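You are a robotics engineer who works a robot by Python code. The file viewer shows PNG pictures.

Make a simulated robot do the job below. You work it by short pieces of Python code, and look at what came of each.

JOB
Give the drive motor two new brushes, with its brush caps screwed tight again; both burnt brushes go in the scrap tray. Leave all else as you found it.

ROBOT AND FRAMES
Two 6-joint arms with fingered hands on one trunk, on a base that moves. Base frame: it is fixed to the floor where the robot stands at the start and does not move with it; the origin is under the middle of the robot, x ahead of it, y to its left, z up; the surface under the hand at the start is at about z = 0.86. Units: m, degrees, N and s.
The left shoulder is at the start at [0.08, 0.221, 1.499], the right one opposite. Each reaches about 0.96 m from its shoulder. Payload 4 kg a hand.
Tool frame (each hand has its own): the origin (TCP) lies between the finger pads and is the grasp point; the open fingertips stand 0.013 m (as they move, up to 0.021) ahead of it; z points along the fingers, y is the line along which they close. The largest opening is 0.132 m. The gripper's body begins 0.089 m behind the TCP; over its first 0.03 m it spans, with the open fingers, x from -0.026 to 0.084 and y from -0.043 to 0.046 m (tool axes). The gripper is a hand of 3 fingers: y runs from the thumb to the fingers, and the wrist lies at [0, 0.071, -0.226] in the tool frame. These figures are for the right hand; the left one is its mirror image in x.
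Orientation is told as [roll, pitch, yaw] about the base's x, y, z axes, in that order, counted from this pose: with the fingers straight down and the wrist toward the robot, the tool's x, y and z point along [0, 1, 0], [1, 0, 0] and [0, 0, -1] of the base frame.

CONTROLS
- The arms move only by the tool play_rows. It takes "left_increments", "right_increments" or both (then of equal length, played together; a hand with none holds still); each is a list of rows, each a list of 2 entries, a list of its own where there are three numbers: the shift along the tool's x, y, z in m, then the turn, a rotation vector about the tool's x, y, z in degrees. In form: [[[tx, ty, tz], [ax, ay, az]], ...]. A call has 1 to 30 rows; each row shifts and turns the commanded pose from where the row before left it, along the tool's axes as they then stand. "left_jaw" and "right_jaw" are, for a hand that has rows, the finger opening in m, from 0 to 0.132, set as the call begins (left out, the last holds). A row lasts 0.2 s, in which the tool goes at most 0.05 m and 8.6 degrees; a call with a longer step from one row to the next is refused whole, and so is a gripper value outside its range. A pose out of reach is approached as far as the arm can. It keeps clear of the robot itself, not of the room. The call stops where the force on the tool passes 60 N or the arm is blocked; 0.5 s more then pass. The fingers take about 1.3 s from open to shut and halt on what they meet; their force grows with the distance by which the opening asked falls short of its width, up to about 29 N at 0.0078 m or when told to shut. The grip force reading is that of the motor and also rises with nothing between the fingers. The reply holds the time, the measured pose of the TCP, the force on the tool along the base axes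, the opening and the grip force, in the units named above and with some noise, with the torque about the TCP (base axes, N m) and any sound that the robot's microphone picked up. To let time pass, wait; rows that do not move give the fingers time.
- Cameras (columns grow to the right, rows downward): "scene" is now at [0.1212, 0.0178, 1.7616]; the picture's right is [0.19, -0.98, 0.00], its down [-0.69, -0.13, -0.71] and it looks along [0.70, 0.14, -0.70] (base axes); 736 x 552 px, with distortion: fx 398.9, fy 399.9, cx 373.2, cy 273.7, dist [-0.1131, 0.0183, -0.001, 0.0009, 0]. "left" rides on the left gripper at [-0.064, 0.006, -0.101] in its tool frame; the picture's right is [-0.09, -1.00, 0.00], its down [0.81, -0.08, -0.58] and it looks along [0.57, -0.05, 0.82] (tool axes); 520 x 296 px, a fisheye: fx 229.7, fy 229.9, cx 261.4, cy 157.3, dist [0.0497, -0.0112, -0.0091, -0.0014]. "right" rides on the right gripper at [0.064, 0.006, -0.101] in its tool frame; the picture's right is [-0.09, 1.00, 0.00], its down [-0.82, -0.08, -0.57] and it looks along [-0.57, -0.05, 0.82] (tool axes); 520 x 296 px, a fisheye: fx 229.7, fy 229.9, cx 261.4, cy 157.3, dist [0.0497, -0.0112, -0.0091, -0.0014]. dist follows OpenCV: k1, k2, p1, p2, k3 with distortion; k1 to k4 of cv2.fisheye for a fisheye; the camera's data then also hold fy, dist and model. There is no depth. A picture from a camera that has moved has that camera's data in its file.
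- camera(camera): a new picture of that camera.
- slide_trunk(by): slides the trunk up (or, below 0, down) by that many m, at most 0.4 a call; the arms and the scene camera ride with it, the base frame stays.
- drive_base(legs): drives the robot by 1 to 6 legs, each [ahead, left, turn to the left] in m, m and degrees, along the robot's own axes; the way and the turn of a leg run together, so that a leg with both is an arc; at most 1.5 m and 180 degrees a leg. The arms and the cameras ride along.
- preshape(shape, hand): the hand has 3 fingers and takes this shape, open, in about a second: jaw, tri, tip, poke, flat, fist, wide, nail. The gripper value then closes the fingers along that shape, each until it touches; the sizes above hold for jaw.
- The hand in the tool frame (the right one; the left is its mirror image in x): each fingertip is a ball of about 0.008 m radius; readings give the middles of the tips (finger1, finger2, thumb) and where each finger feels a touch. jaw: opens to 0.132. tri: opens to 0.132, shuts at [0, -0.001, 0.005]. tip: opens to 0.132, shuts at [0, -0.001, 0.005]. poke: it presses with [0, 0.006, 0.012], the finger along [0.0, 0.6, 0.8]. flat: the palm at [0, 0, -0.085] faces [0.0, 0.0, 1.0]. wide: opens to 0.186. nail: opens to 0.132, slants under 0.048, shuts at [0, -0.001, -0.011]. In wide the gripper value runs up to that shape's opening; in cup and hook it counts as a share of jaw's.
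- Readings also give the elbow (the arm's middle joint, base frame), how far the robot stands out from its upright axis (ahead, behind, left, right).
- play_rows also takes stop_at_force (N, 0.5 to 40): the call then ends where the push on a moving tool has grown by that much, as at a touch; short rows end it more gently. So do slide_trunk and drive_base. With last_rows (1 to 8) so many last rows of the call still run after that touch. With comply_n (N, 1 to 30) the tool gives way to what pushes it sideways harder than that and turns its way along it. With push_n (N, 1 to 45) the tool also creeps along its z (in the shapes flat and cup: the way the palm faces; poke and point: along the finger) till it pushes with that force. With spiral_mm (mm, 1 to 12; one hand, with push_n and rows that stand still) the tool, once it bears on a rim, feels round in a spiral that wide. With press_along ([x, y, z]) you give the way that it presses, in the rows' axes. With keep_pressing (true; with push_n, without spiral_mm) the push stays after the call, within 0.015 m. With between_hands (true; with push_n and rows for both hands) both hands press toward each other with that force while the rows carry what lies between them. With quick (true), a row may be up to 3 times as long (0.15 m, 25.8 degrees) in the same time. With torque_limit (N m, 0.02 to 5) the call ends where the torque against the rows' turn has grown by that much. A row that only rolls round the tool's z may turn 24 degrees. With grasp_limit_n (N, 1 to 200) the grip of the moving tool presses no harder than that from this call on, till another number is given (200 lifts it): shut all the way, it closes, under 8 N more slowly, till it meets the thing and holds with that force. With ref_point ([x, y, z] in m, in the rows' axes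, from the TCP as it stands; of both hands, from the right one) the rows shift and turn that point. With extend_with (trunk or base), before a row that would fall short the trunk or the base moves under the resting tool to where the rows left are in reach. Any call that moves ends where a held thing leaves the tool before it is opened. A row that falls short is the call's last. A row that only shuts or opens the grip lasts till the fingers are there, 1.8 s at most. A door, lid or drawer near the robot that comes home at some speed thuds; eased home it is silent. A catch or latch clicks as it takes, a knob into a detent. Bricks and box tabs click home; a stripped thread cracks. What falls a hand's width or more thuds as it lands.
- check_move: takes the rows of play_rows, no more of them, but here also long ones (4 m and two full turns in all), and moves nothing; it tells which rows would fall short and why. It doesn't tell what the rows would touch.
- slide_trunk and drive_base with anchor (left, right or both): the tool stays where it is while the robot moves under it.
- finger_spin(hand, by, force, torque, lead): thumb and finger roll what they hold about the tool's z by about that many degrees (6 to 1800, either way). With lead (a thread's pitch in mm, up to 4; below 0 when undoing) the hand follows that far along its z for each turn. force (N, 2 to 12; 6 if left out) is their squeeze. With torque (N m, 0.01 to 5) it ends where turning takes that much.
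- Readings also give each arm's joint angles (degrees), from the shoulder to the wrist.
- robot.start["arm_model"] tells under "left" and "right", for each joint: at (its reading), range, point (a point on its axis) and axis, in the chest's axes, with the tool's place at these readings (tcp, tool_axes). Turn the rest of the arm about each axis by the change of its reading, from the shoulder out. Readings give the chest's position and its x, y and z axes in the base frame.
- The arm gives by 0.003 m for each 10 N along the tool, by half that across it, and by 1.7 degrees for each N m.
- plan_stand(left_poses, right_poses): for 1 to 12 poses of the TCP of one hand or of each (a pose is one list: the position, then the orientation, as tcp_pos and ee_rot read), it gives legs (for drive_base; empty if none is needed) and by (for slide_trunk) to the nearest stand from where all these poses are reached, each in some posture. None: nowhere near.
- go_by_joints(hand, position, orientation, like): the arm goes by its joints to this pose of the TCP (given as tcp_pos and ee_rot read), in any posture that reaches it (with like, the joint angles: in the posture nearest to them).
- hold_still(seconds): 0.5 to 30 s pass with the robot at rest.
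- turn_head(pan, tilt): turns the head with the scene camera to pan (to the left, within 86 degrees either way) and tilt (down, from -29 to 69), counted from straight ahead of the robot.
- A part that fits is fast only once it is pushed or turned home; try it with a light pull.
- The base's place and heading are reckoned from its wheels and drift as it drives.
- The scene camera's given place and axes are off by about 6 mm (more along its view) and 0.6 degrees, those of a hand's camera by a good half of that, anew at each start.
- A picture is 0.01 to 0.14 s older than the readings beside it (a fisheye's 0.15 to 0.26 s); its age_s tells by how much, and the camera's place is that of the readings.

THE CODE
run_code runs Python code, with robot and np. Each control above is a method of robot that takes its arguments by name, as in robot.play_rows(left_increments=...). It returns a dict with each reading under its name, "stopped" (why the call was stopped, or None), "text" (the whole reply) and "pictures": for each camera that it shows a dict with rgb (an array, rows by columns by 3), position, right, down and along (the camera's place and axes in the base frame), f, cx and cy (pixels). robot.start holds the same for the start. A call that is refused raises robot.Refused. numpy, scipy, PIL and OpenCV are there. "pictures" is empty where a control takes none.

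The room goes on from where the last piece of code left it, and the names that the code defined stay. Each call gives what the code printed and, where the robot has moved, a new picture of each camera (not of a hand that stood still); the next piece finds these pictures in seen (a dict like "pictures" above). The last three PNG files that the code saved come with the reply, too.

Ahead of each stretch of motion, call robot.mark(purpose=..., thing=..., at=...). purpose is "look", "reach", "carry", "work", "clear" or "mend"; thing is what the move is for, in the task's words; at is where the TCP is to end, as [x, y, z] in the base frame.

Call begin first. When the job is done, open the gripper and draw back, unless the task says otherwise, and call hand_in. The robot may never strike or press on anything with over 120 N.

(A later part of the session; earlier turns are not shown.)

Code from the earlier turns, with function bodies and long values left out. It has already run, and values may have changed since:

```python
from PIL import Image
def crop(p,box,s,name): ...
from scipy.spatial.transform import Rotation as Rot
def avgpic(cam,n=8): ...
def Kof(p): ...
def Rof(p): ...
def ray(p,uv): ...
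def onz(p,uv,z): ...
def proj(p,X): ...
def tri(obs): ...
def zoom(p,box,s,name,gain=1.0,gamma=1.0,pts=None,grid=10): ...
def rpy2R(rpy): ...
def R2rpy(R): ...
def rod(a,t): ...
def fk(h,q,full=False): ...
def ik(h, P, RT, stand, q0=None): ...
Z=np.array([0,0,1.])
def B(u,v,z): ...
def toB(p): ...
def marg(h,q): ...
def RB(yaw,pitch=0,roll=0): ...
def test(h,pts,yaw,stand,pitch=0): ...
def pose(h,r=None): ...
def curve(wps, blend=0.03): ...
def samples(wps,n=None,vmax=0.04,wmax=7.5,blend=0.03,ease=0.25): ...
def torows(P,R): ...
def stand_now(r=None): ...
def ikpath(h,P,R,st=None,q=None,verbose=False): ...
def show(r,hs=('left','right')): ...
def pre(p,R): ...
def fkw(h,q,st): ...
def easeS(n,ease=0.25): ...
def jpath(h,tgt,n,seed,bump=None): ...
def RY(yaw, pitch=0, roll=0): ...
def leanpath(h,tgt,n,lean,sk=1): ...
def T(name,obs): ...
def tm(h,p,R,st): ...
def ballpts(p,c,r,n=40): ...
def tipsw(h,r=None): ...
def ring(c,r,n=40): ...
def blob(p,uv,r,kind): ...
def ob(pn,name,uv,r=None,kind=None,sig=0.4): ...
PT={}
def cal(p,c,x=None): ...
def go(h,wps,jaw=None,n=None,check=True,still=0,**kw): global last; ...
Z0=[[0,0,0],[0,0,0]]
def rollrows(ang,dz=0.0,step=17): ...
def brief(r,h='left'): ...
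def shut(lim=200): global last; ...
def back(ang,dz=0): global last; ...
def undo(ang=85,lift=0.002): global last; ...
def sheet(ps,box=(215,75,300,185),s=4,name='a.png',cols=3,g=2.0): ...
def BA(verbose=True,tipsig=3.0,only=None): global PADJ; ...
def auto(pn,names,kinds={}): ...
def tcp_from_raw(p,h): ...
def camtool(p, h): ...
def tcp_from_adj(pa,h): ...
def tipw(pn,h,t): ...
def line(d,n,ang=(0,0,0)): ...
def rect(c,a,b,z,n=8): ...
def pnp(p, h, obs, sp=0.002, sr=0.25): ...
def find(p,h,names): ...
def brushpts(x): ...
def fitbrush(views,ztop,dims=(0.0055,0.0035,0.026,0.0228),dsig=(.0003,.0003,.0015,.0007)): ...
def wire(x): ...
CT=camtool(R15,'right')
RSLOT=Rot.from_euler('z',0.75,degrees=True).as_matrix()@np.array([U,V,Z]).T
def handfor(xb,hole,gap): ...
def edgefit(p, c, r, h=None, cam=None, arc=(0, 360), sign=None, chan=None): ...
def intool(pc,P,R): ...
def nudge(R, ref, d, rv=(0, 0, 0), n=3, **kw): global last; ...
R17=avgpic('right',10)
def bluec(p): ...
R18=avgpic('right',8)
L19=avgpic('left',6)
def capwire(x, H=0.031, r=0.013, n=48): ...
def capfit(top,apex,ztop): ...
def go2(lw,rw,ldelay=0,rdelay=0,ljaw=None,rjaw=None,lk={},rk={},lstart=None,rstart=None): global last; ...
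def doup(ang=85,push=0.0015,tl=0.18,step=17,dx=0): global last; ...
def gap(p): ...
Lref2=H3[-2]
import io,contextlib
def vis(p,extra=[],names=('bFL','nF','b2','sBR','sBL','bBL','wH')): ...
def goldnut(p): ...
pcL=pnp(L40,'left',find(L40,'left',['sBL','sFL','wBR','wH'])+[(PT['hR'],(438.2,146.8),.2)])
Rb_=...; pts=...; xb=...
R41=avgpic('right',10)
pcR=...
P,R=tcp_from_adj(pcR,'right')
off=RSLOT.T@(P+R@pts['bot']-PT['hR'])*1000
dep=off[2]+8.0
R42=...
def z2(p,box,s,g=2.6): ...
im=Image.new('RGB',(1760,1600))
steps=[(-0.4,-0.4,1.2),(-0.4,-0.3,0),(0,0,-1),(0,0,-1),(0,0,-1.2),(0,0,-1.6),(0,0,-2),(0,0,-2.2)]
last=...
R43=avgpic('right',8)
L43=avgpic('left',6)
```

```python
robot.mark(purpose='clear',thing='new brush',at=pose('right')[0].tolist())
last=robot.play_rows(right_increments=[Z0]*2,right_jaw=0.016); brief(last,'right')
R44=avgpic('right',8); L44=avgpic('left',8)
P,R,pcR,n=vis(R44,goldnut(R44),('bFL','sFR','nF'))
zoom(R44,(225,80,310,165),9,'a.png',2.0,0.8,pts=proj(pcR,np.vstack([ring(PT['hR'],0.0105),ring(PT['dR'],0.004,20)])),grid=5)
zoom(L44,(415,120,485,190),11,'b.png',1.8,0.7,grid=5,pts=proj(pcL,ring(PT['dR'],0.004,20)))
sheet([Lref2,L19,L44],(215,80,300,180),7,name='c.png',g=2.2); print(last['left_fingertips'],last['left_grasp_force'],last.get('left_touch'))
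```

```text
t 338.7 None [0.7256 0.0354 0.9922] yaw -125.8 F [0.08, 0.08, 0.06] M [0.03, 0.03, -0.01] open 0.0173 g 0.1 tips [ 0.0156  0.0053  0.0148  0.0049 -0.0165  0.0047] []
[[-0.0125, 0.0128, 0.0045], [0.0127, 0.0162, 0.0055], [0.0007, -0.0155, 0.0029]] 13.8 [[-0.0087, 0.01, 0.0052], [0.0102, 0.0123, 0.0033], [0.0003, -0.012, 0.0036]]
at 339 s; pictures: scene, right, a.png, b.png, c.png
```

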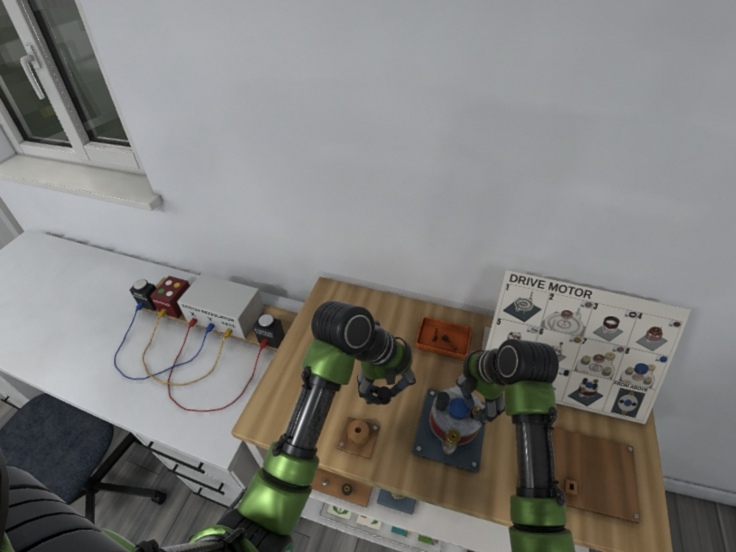

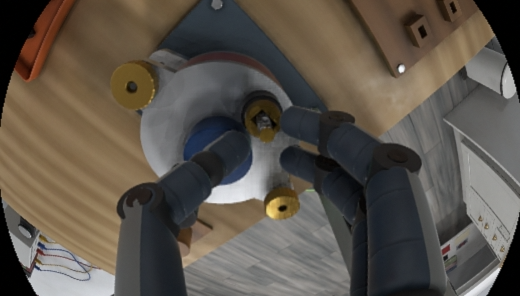

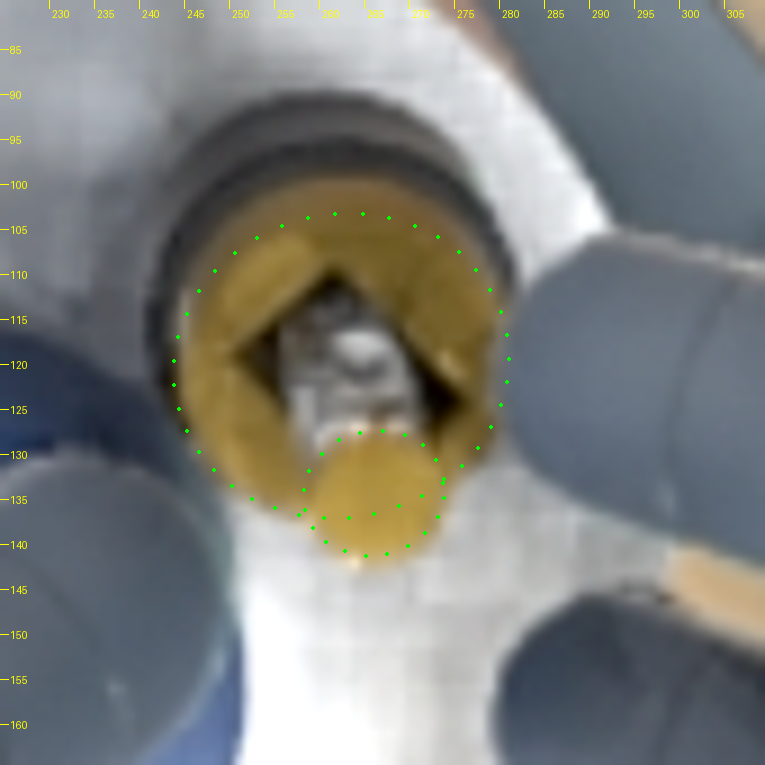

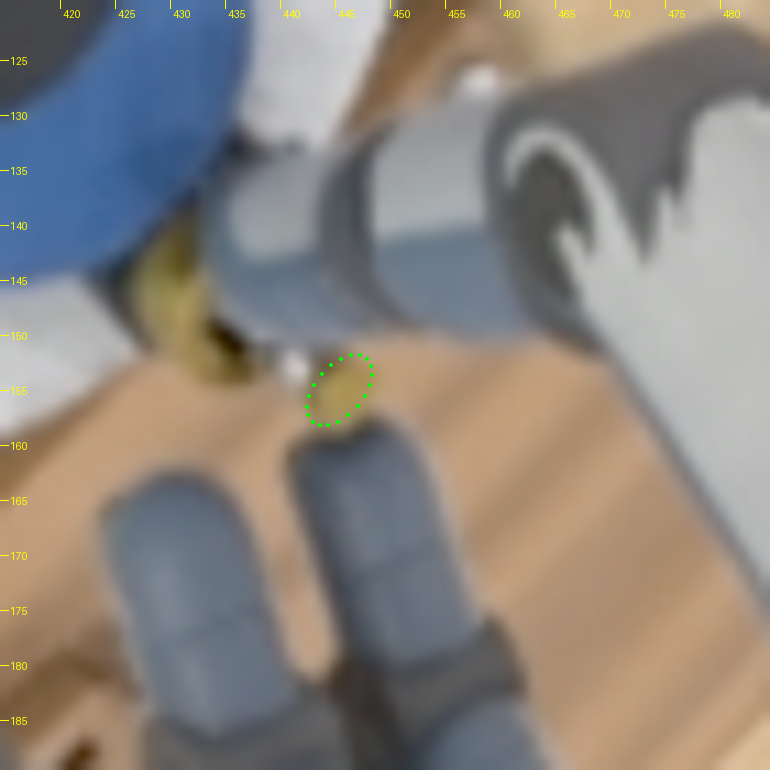

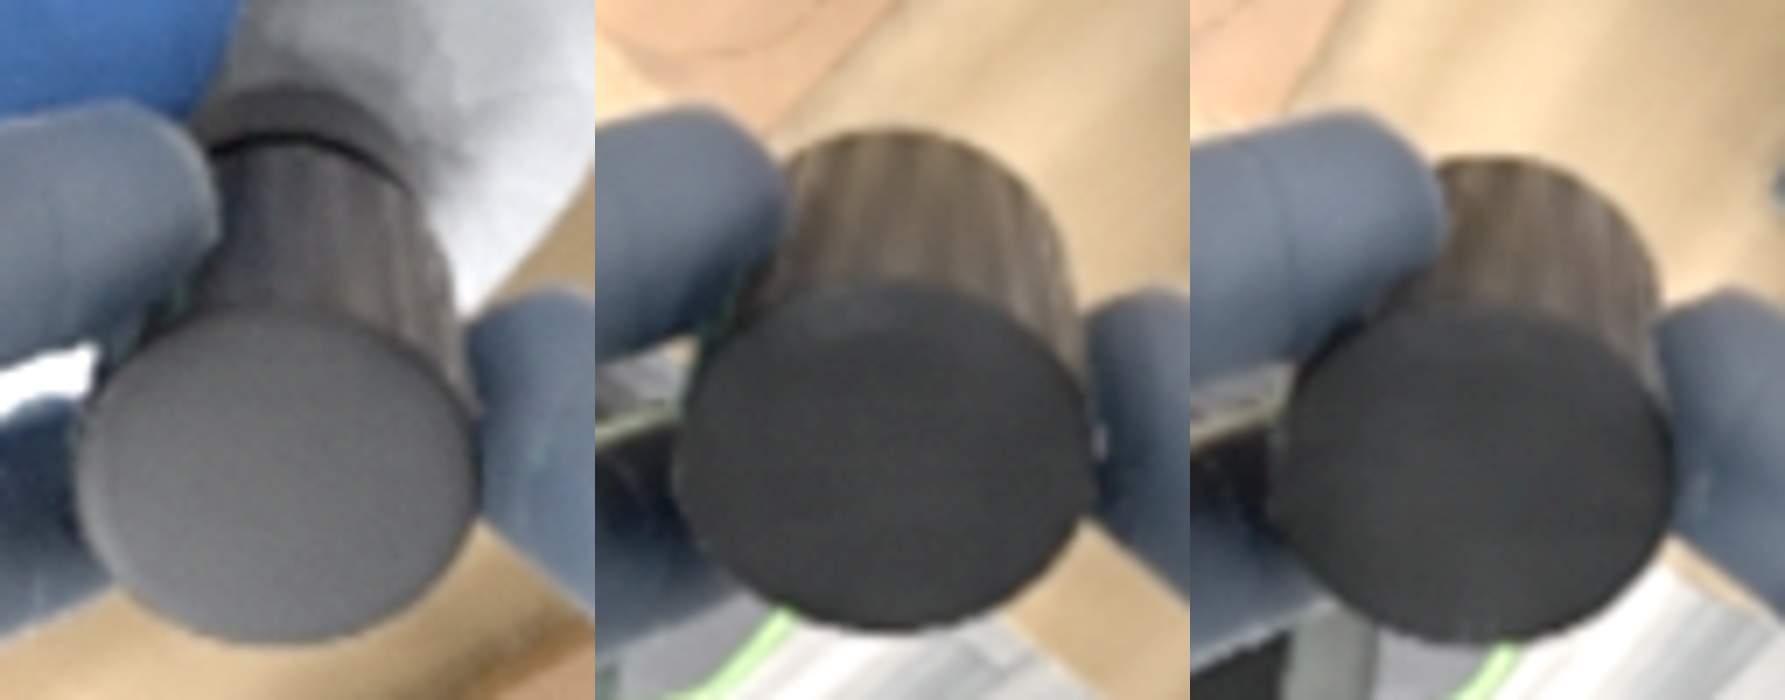

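```python
def visL(p,names=('sBR','bBL','bFL','nR','sBL','wBR'),extra=[]):
    with contextlib.redirect_stdout(io.StringIO()):
        o=find(p,'left',names); pc0=cal(p,'left'); o=[x for x in o if np.linalg.norm(proj(pc0,x[0])[0]-x[1])<4]
    pc=pnp(p,'left',o+extra); P,R=tcp_from_adj(pc,'left'); return P,R,pc,len(o)
Pr,Rr_,pref,n=visL(Lref2,('sBR','bBL','bFL')); href=Rr_.T@(PT['hR']-Pr); print(n,'ref tcp',toB(Pr),R2rpy(Rr_),'holder in tool',href,'blue',proj(pref,PT['blue']),bluec(Lref2))
CB=np.array([0.0012,0.0008,0.0235])   # centre of the cap's lower rim in the tool frame
RC2=RY(138)@Rot.from_rotvec([0,-2.5,0],degrees=True).as_matrix()
tl=np.r_[PT['hR'][:2],PT['hR'][2]+0.004]-RC2@CB; print(toB(tl))
pr,Rq=pose('right'); WAIT=(B(0.69,-0.16,1.05),RY(-115))
robot.mark(purpose='carry',thing='brush cap',at=tl.tolist())
go2([(np.r_[tl[:2],1.05],RC2,0.02),(tl,RC2)],[(np.r_[pr[:2],1.05],Rq,0.03),WAIT],ldelay=4,rjaw=0.04,lk=dict(vmax=0.026,ease=0.3),rk=dict(vmax=0.04,ease=0.25)) if False else None
go2([(np.r_[tl[:2],1.05],RC2,0.02),(tl,RC2)],[(np.r_[pr[:2],1.05],Rq,0.03),WAIT],ldelay=4,lk=dict(vmax=0.026,ease=0.3),rk=dict(vmax=0.04,ease=0.25))
L45=avgpic('left',6); R45=avgpic('right',8)
P,R,pcl,n=visL(L45,('sBR','bBL','bFL')); print(n,'tcp',toB(P),R2rpy(R),'rim rel holder',(toB(P+R@CB-PT['hR'])*1000).round(1),'blue',proj(pcl,PT['blue']),bluec(L45))
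sheet([Lref2,L45],(215,70,300,180),8,g=2.4)
zoom(R45,(50,120,170,220),9,'b.png',1.8,0.7)
```

```text
pnp shift [-1.8 -1.6 -2.3] [ 0.04 -0.13 -0.3 ] res [-0.  -0.2 -0.4  2.3  0.3 -1.5]
3 ref tcp [0.7318 0.0313 0.9885] [  0.1466   0.3916 148.9869] holder in tool [0.0005 0.0017 0.0144] blue [[207.491   68.2653]] (array([208.0037,  65.3056]), np.float64(39.36789226591881))
[0.731  0.0316 1.0016]
rows 18 min gap 0.194 [0.2, 0.2, 0.19, 0.21, 0.25, 0.28, 0.3, 0.32, 0.33, 0.31, 0.29, 0.27, 0.24, 0.22, 0.2, 0.2, 0.2, 0.2, 0.2]
t 343.3 stopped None
left B [0.7308 0.0317 1.0014] rpyB [ -2.4  -0.1 137.8] F [0.3, 0.0, 0.6] M [0.0, -0.01, -0.02] open 0.0177 grip 14.2 q [-36.1, 20.9, 0.0, 86.7, 6.9, -68.1, 166.0]
right B [ 0.6898 -0.1595  1.0486] rpyB [  -0.3    0.1 -115. ] F [-0.1, -0.2, -1.3] M [-0.02, -0.01, 0.02] open 0.0174 grip 0.0 q [22.3, 6.7, 0.0, 114.6, 42.0, -108.0, 118.0]
pnp shift [-0.9 -1.6 -0.5] [-0.06  0.05 -0.04] res [ 0.   0.2 -0.1 -0.   0.  -0.1]
3 tcp [0.7287 0.0308 1.0024] [ -2.2662  -0.1933 149.2425] rim rel holder [-2.4 -0.8  4.7] blue [[217.3006  60.0081]] (array([217.2794,  61.0466]), np.float64(38.170719418195965))
at 343 s; pictures: scene, right, left, a.png, b.png
```

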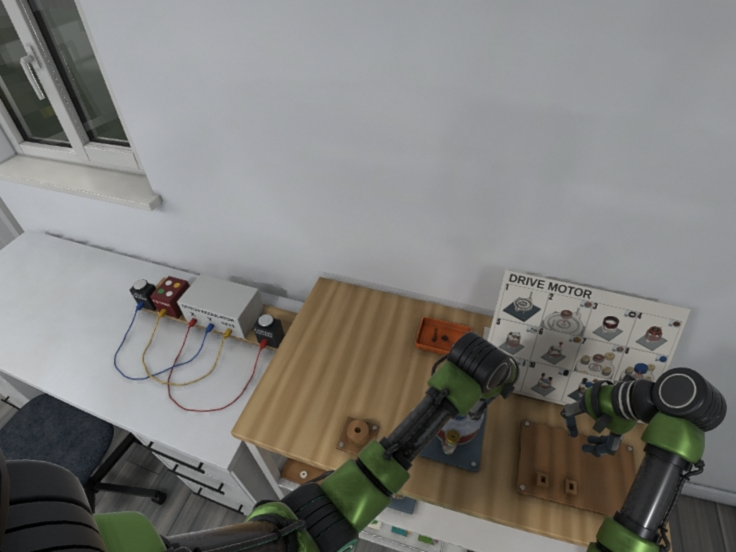

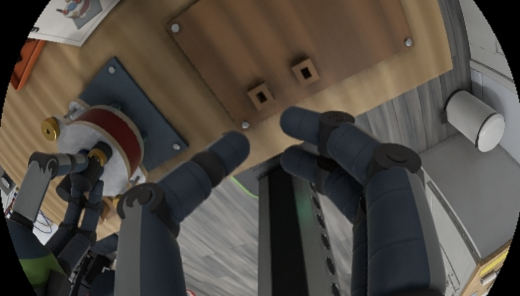

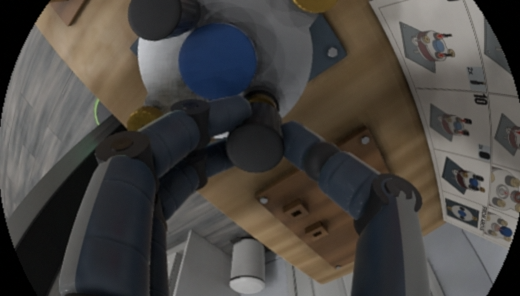

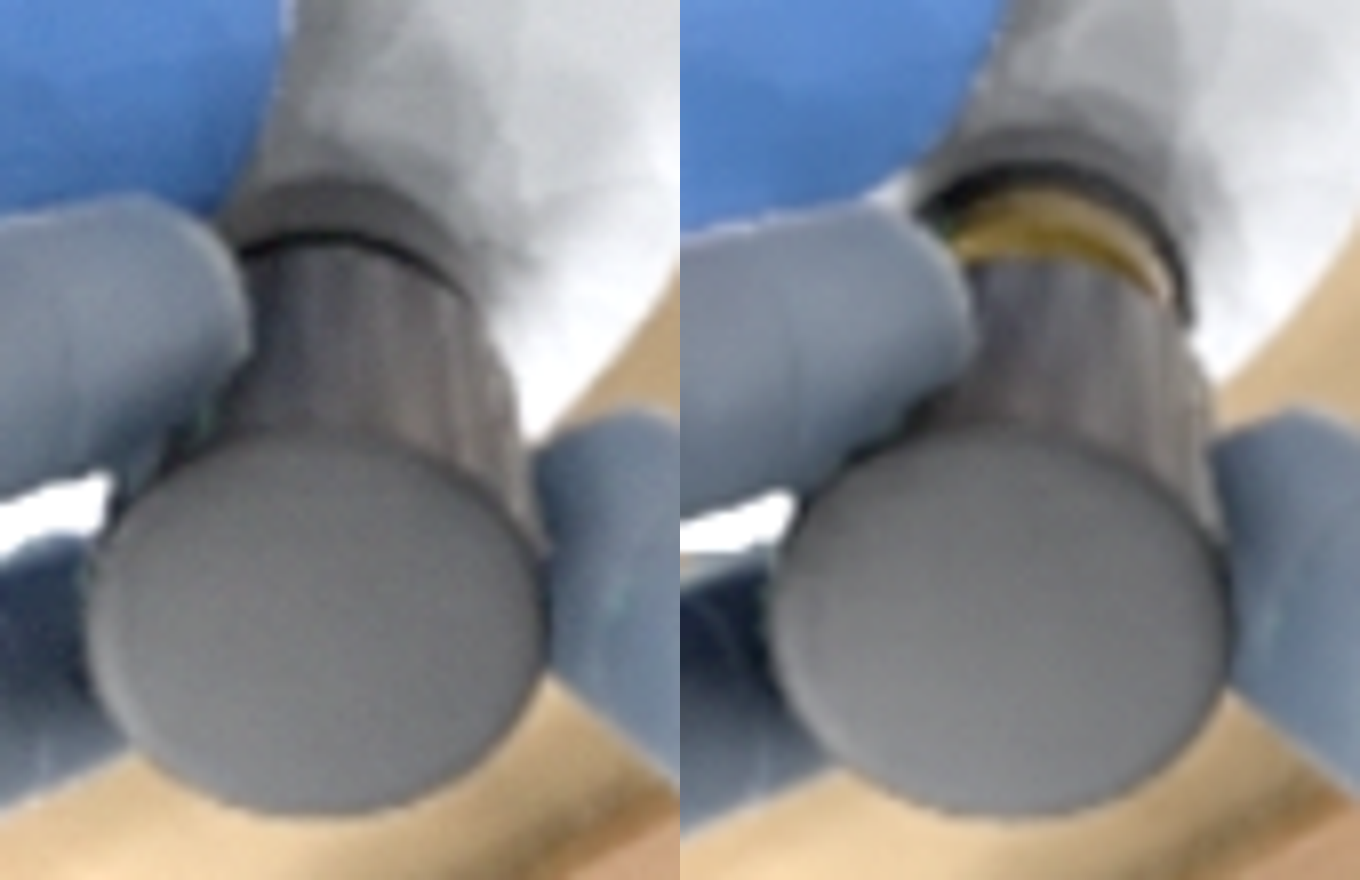

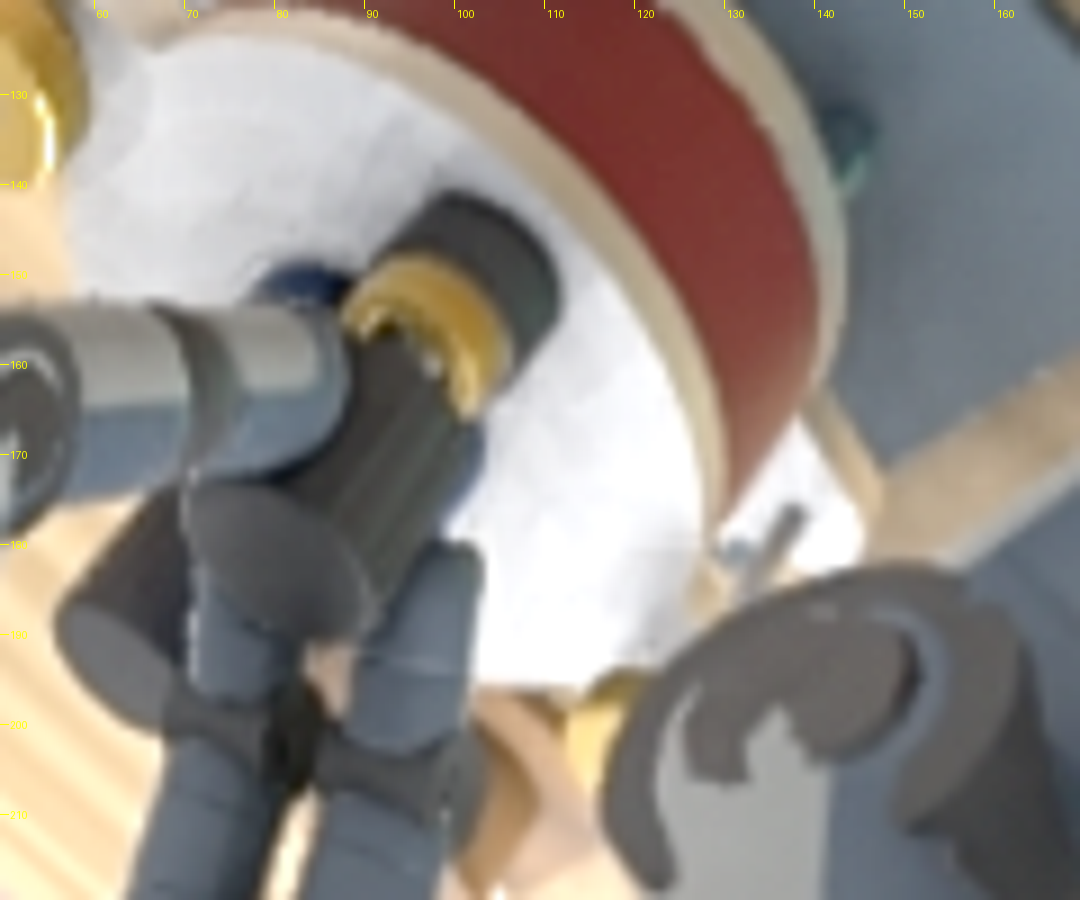

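```python
robot.mark(purpose='carry',thing='brush cap',at=(tl-Z*0.012).tolist())
dn=-(R.T@Z)
rows=[[(np.array([-0.0018,-0.0013,0])+dn*0.001).tolist(),[0,0,0]]]+[[(dn*0.002).tolist(),[0,0,0]]]*3+[[(dn*0.0012).tolist(),[0,0,0]]]*8
last=robot.play_rows(left_increments=rows,stop_at_force=3); brief(last)
L46=avgpic('left',6); R46=avgpic('right',8)
P,R,pcl,n=visL(L46,('sBR','bBL','bFL')); print(n,'tcp',toB(P),R2rpy(R),'rim rel holder',(toB(P+R@CB-PT['hR'])*1000).round(1))
sheet([Lref2,L46],(215,70,300,180),8,g=2.4)
zoom(R46,(50,120,170,220),9,'b.png',1.8,0.7)
```

```text
t 345.6 stopped in row 9 (left hand): the force on the tool changed by as much as was asked; the commanded pose now lies on the row's line, as far along as the tool got [0.7316 0.031  0.9932] yaw 137.8 F [-0.6, -0.5, 1.0] M [0.01, 0.05, 0.02] open 0.0177 g 18.7 tips [ 0.0128  0.0045  0.0162  0.0055 -0.0152  0.0028] []
pnp shift [-0.1 -0.3 -0.1] [-0.01  0.02 -0.02] res [ 0.1  0.  -0.2 -0.1  0.   0.1]
3 tcp [0.7317 0.0322 0.9933] [ -2.2743  -0.2378 149.1589] rim rel holder [ 0.6  0.5 -4.3]
at 346 s; pictures: scene, left, a.png, b.png
```

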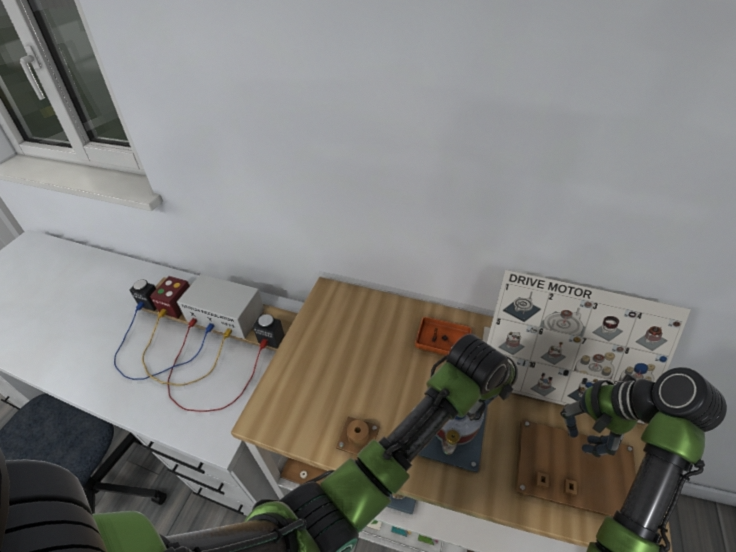

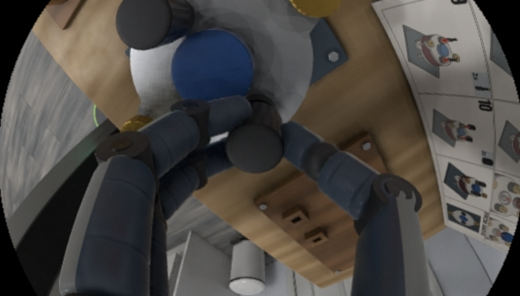

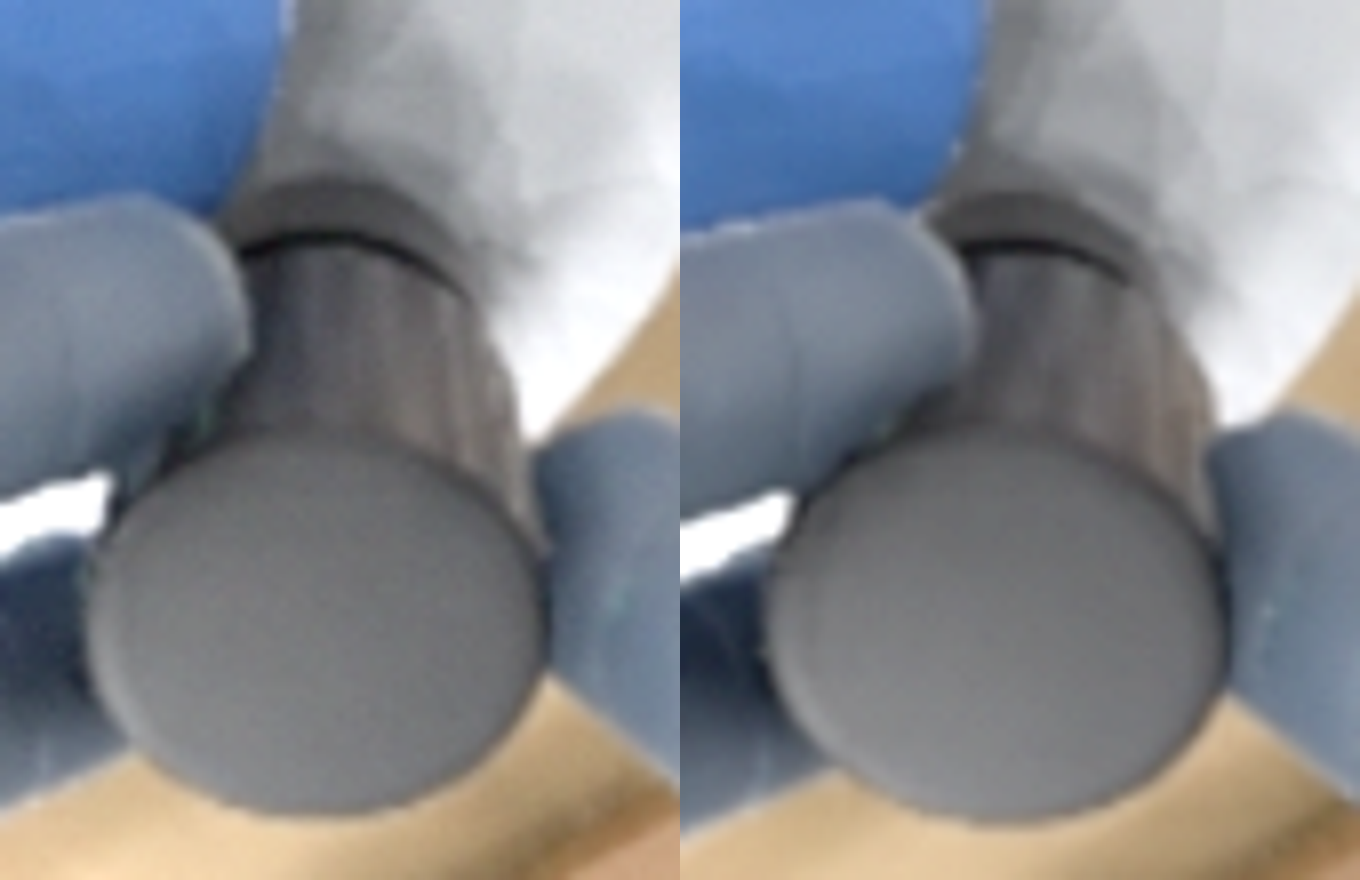

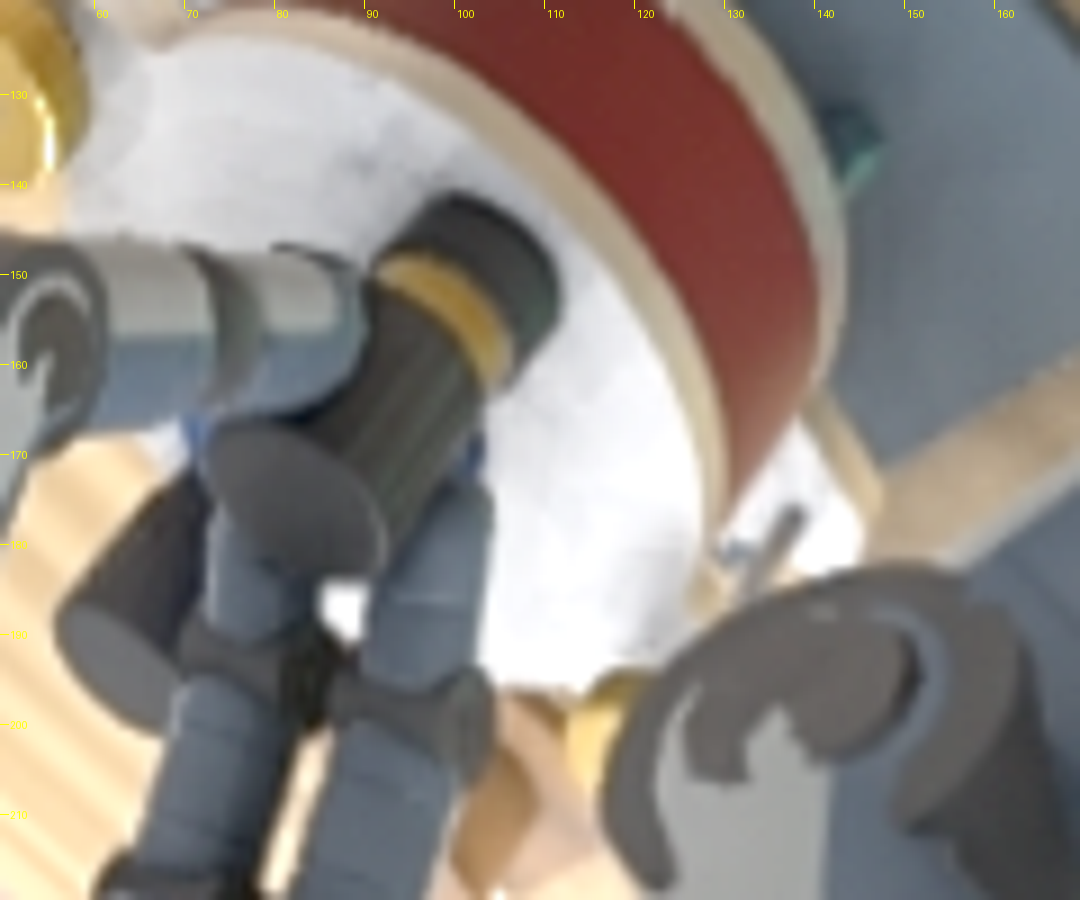

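```python
import inspect
print(brief(last,'left'))
print(last['text'][:1500])
```

```text
t 345.6 stopped in row 9 (left hand): the force on the tool changed by as much as was asked; the commanded pose now lies on the row's line, as far along as the tool got [0.7316 0.031  0.9932] yaw 137.8 F [-0.6, -0.5, 1.0] M [0.01, 0.05, 0.02] open 0.0177 g 18.7 tips [ 0.0128  0.0045  0.0162  0.0055 -0.0152  0.0028] []
None
clock: 345.6
left_tcp_pos: [0.711, 0.175, 0.9932]
left_ee_rot: [-2.4, -0.2, 149.2]
left_force: [-0.6, -0.5, 1.0]
left_moment: [0.01, 0.05, 0.02]
left_opening: 0.0177
left_grasp_force: 18.7
left_shape: tip
left_fingertips: [[-0.0125, 0.0128, 0.0045], [0.0127, 0.0162, 0.0055], [-0.0002, -0.0152, 0.0028]]
left_touch: [[-0.008, 0.0096, 0.0063], [0.0106, 0.0121, 0.005], [0.0002, -0.011, 0.0035]]
left_joint angles: [-36.0, 21.0, 0.0, 85.1, 7.1, -66.7, 165.6]
left_elbow: [0.3232, 0.3092, 1.1622]
right_tcp_pos: [0.7077, -0.02, 1.0486]
right_ee_rot: [-0.3, 0.1, -103.6]
right_force: [0.5, 0.4, -0.3]
right_moment: [-0.01, -0.02, -0.01]
right_opening: 0.0174
right_grasp_force: 0.2
right_shape: jaw
right_fingertips: [[0.012, 0.0156, 0.0053], [-0.0122, 0.0148, 0.0049], [-0.0004, -0.0165, 0.0047]]
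right_joint angles: [22.3, 6.8, 0.0, 114.6, 42.0, -108.0, 118.0]
right_elbow: [0.3782, -0.0663, 1.1299]
left joints allow a turn about the tool's z of: [110.0, 0.0]
trunk travel left (down, up): [-0.751, 0.089]
robot x, y, heading: [0.1525, 0.1234, 18.1]
stands out: [0.613, 0.29, 0.319, 0.431]
chest position: [0.1559, 0.1244, 1.4977]
chest axes: [[0.9498, 0.3128, -0.0023], [-0.3128, 0.9498, 0.001], [0.0025, -0.0003, 1.0]]
head pan, tilt: [11.0, 44.3]
stopped in row 9 (left hand): the force on the tool changed by as much as was asked; the commanded pose now lies on the row's line, as far along as the tool got
at 346 s; pictures: none, as the robot has not moved
```

```python
pl=avgpic('left',4); pr=avgpic('right',4); ps=avgpic('scene',2)
sheet([Lref2,pl],(200,60,320,190),5,'a.png',2)
zoom(pr,(50,120,170,220),7,'b.png',gain=1.6,gamma=0.7)
Image.fromarray(np.clip(ps['rgb'],0,255).astype(np.uint8)).save('c.png')
print(gap(Lref2)); print(gap(pl))
```

```text
[47, 45, 42, 37, 34, 32, 31, 26, 21, 17, 17, 18, 18, 18, 12, 5, 8, 18, 21, 21, 22, 22, 22, 22, 23, 23, 23, 24]
[45, 46, 45, 42, 40, 37, 34, 31, 30, 27, 19, 18, 18, 19, 18, 13, 5, 8, 19, 22, 22, 22, 21, 22, 21, 21, 21, 21]
at 346 s; pictures: a.png, b.png, c.png
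```

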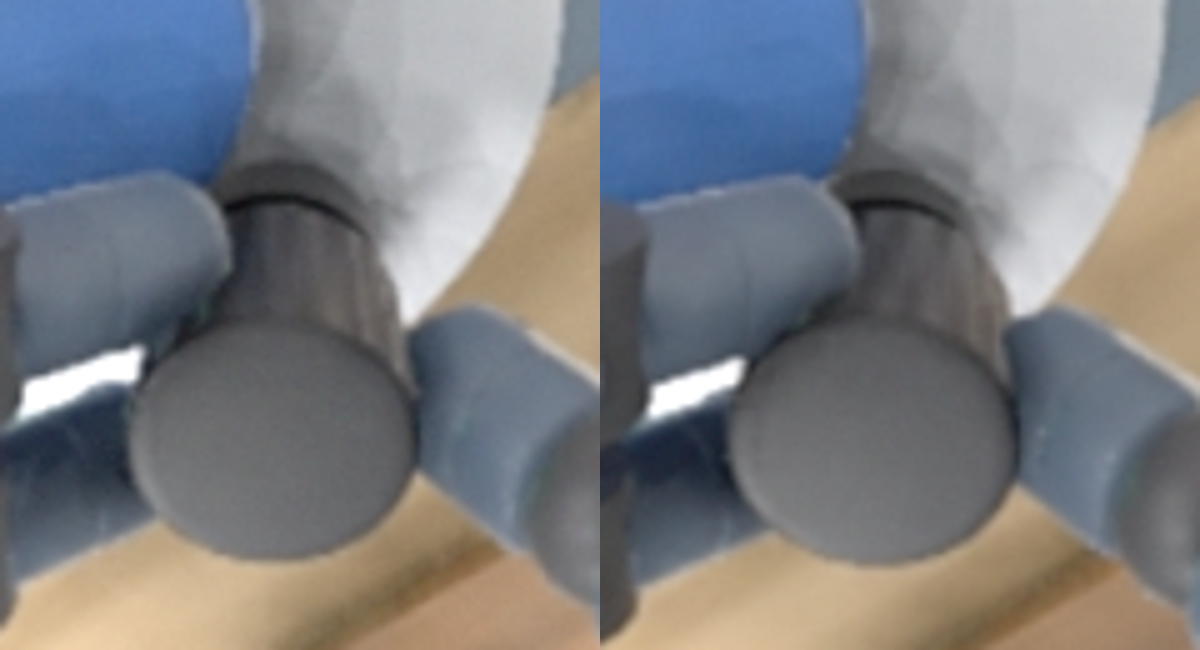

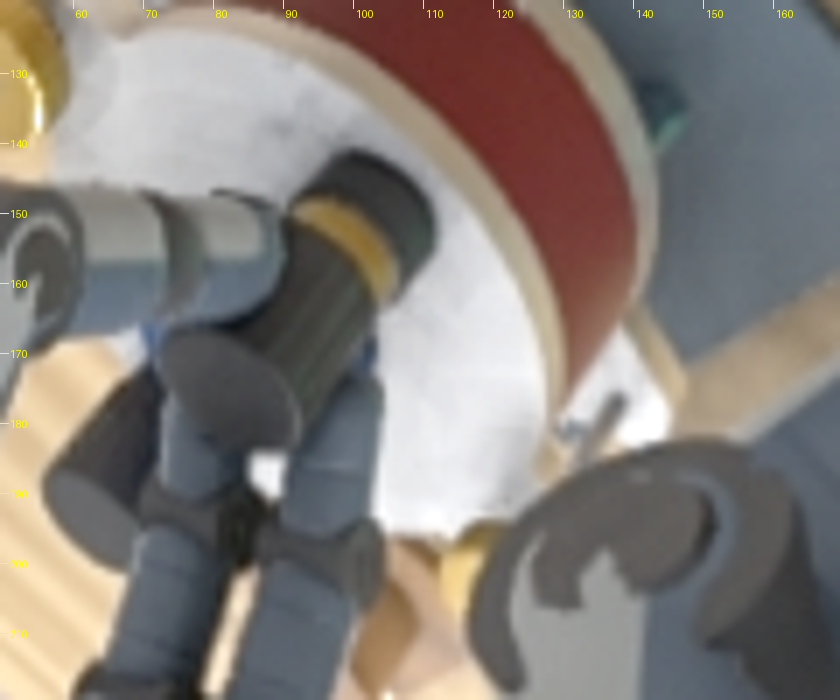

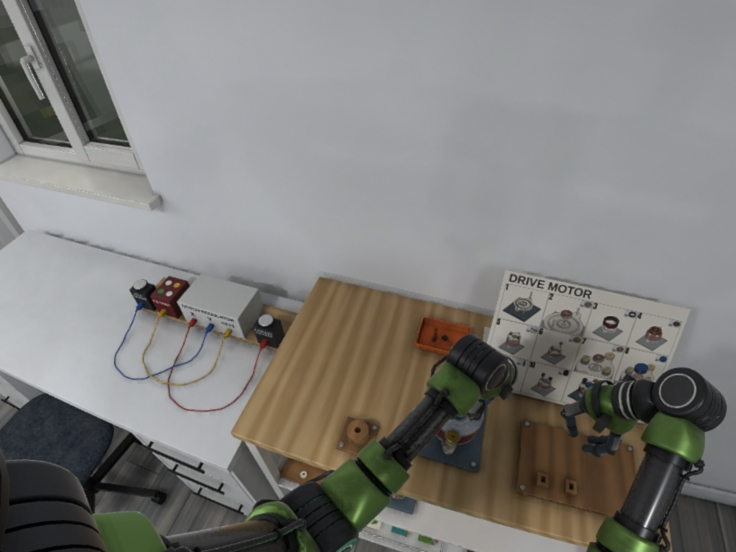

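```python
P0,R0=pose('left')
a=R0.T@np.array([0,0,-1.0]); print(a)
robot.mark(purpose='work',thing='right brush cap',at=P0.round(4).tolist())
s=np.diff(easeS(8,0.15))
rows=[[(a*0.0018*k).tolist(),(a*100*k).tolist()] for k in s]
print(max(np.linalg.norm(r[1]) for r in rows))
try:
    print(robot.check_move(left_increments=rows,ref_point=[0.0012,0.0008,0.0235])['text'][:400])
except Exception as e: print('chk',e)
```

```text
[ 0.0419 -0.0035  0.9991]
14.70587720588416
every row is in reach
left fingertips at the last pose, as now bent (base frame): [[0.728, 0.178, 0.987], [0.711, 0.195, 0.985], [0.701, 0.164, 0.988]]
at 346 s; pictures: scene
```

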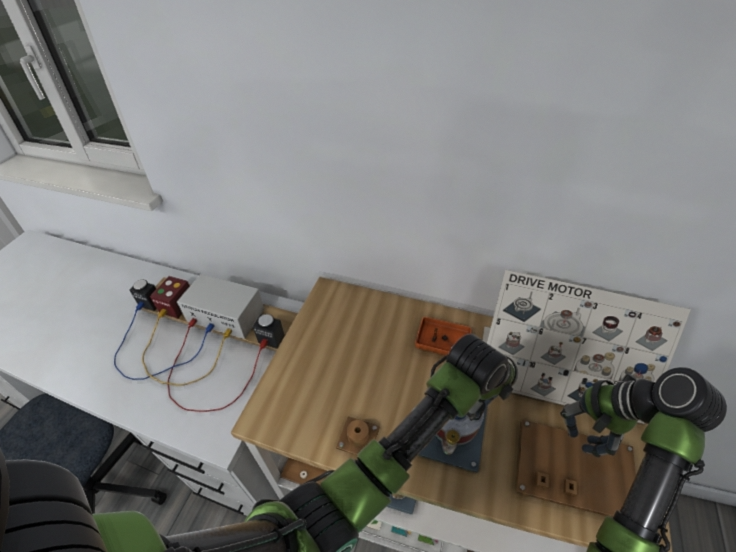

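```python
s=np.diff(easeS(14,0.12)); print(100*s.max())
rows=[[(a*0.0018*k).tolist(),(a*100*k).tolist()] for k in s]
last=robot.play_rows(left_increments=rows+[Z0]*2,ref_point=[0.0012,0.0008,0.0235],torque_limit=0.15); brief(last)
print(last['left_ee_rot'])
pl=avgpic('left',3); pr=avgpic('right',3)
sheet([pl],(200,60,320,190),5,'a.png',1)
zoom(pr,(50,120,170,220),7,'b.png',gain=1.6,gamma=0.7)
print(gap(pl))
```

```text
8.11688092624765
t 348.9 None [0.732  0.0301 0.9908] yaw 37.8 F [-0.4, -4.78, -3.0] M [0.06, -0.11, 0.04] open 0.0177 g 20.0 tips [ 0.0118  0.004   0.0146  0.0042 -0.0172  0.0029] []
[-3.0, -0.2, 49.2]
[87, 87, 85, 82, 80, 79, 75, 73, 70, 66, 58, 32, 21, 25, 27, 26, 18, 10, 21, 29, 30, 29, 28, 26, 25, 24, 23, 22]
at 349 s; pictures: scene, left, a.png, b.png
```

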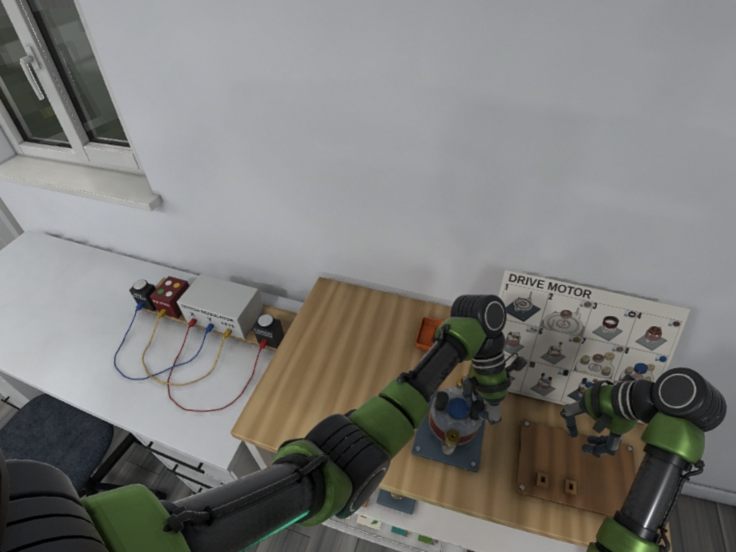

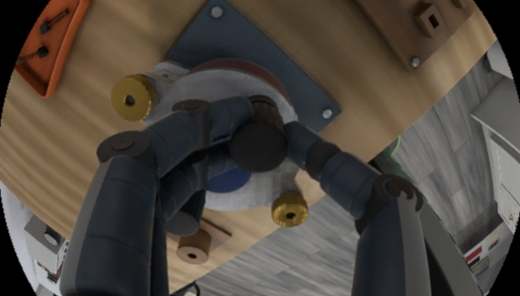

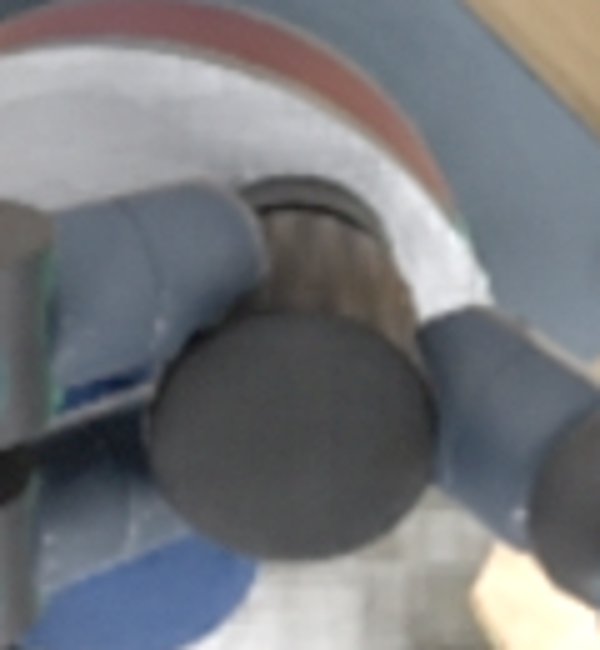

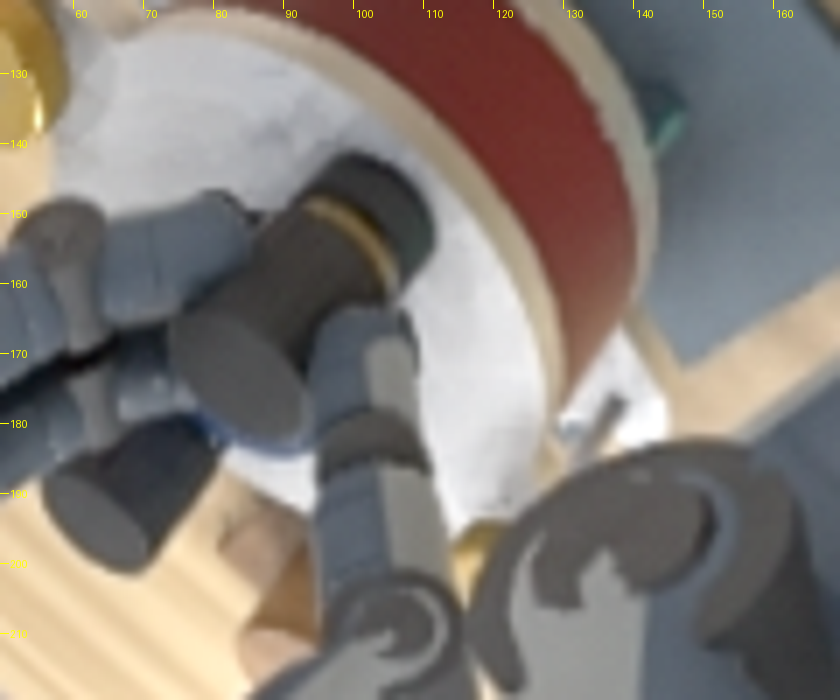

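```python
from scipy.spatial.transform import Rotation as Rot
P1,R1=pose('left')
Pt=np.array([P0[0],P0[1],0.9895])+R0@np.array([0.0002,-0.0004,0]); Pt[2]=0.9895
Rs=RY(37.8+5,0); Rt=RY(138,0)
print(R2rpy(Rs),R2rpy(Rt),toB(Pt))
rv=Rot.from_matrix(R1.T@Rs).as_rotvec(degrees=True); print(rv)
rows=[Z0,[[0,0,0],rv.tolist()]]
s=np.diff(easeS(7,0.15)); Rc=Rs.copy()
ang=Rot.from_matrix(Rs.T@Rt).as_rotvec(degrees=True)[2]
for k in s:
    rows.append([(Rc.T@((Pt-P1)*k)).tolist(),[0,0,float(ang*k)]]); Rc=Rc@Rot.from_rotvec([0,0,ang*k],degrees=True).as_matrix()
# pivot for the strokes: ends 1.2 mm farther to -y than the last stroke did
Pe=P1+np.array([0,-0.0012,0]); d=(Rt.T@(Pe-Pt))[:2]
c,s_=np.cos(np.radians(100)),np.sin(np.radians(100))
r=np.linalg.solve(np.eye(2)-np.array([[c,-s_],[s_,c]]),d); print(r)
robot.mark(purpose='work',thing='right brush cap',at=Pt.round(4).tolist())
last=robot.play_rows(left_increments=rows,left_jaw=0.031); brief(last); print(last['left_ee_rot'])
shut(14)
```

```text
[ 0.   0.  54.2] [  0.    0.  149.4] [0.7317 0.0306 0.9895]
[ 0.0689  3.0068 -5.0041]
[ 0.0011 -0.0001]
t 352.9 None [0.7322 0.0333 0.9907] yaw 138.0 F [0.0, -0.2, 0.3] M [-0.01, -0.01, 0.01] open 0.0299 g 0.1 tips [ 0.0225  0.0054  0.0231  0.0044 -0.0248  0.0039] []
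[0.1, -0.4, 149.4]
t 354.1 None [0.7323 0.0331 0.9904] yaw 137.9 F [0.29, -0.1, 0.24] M [0.02, -0.01, 0.05] open 0.0198 g 9.9 tips [ 0.015   0.0053  0.0162  0.0051 -0.0198  0.0035] []
at 354 s; pictures: scene, left
```

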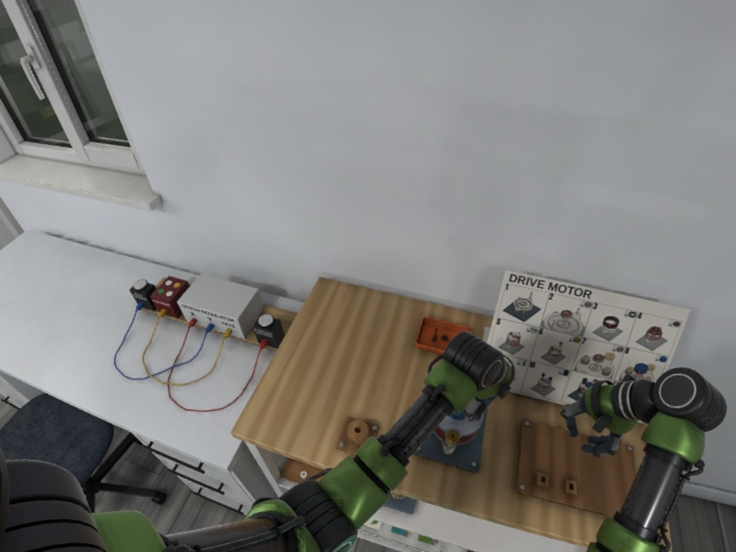

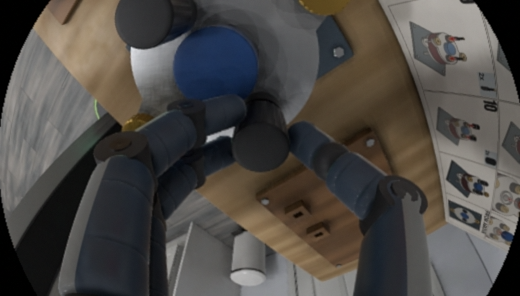

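```python
pl=avgpic('left',3)
zoom(pl,(215,85,305,185),8,'a.png',gain=2,gamma=0.7,grid=True) if False else zoom(pl,(215,85,305,185),8,'a.png',gain=2,gamma=0.7)
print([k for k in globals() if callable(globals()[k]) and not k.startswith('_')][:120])
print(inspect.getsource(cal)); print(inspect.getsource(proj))
```

```text
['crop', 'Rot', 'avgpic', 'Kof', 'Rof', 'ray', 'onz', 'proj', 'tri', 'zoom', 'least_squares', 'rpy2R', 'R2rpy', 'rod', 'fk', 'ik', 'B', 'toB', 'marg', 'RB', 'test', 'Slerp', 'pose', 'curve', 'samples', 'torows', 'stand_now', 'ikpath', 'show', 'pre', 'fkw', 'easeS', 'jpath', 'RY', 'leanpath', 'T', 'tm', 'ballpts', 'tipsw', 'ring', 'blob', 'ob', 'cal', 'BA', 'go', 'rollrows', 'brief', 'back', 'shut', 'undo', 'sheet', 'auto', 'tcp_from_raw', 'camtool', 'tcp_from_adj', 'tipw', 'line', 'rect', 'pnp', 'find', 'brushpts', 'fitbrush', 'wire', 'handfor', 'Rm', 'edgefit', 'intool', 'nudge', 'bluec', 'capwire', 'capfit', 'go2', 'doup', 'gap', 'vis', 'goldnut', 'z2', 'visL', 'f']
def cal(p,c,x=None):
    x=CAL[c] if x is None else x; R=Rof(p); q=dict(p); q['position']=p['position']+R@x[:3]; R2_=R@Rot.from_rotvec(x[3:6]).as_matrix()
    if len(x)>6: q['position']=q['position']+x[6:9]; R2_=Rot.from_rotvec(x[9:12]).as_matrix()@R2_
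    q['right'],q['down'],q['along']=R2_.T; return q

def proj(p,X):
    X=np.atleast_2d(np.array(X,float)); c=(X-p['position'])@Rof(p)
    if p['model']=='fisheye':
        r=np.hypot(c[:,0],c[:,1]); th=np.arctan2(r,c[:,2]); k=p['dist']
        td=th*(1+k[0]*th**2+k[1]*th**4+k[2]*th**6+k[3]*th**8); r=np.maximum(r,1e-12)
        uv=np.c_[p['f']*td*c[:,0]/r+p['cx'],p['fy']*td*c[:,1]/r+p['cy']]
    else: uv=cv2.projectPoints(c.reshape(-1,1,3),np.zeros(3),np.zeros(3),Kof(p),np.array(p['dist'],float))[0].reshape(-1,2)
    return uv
at 354 s; pictures: a.png
```

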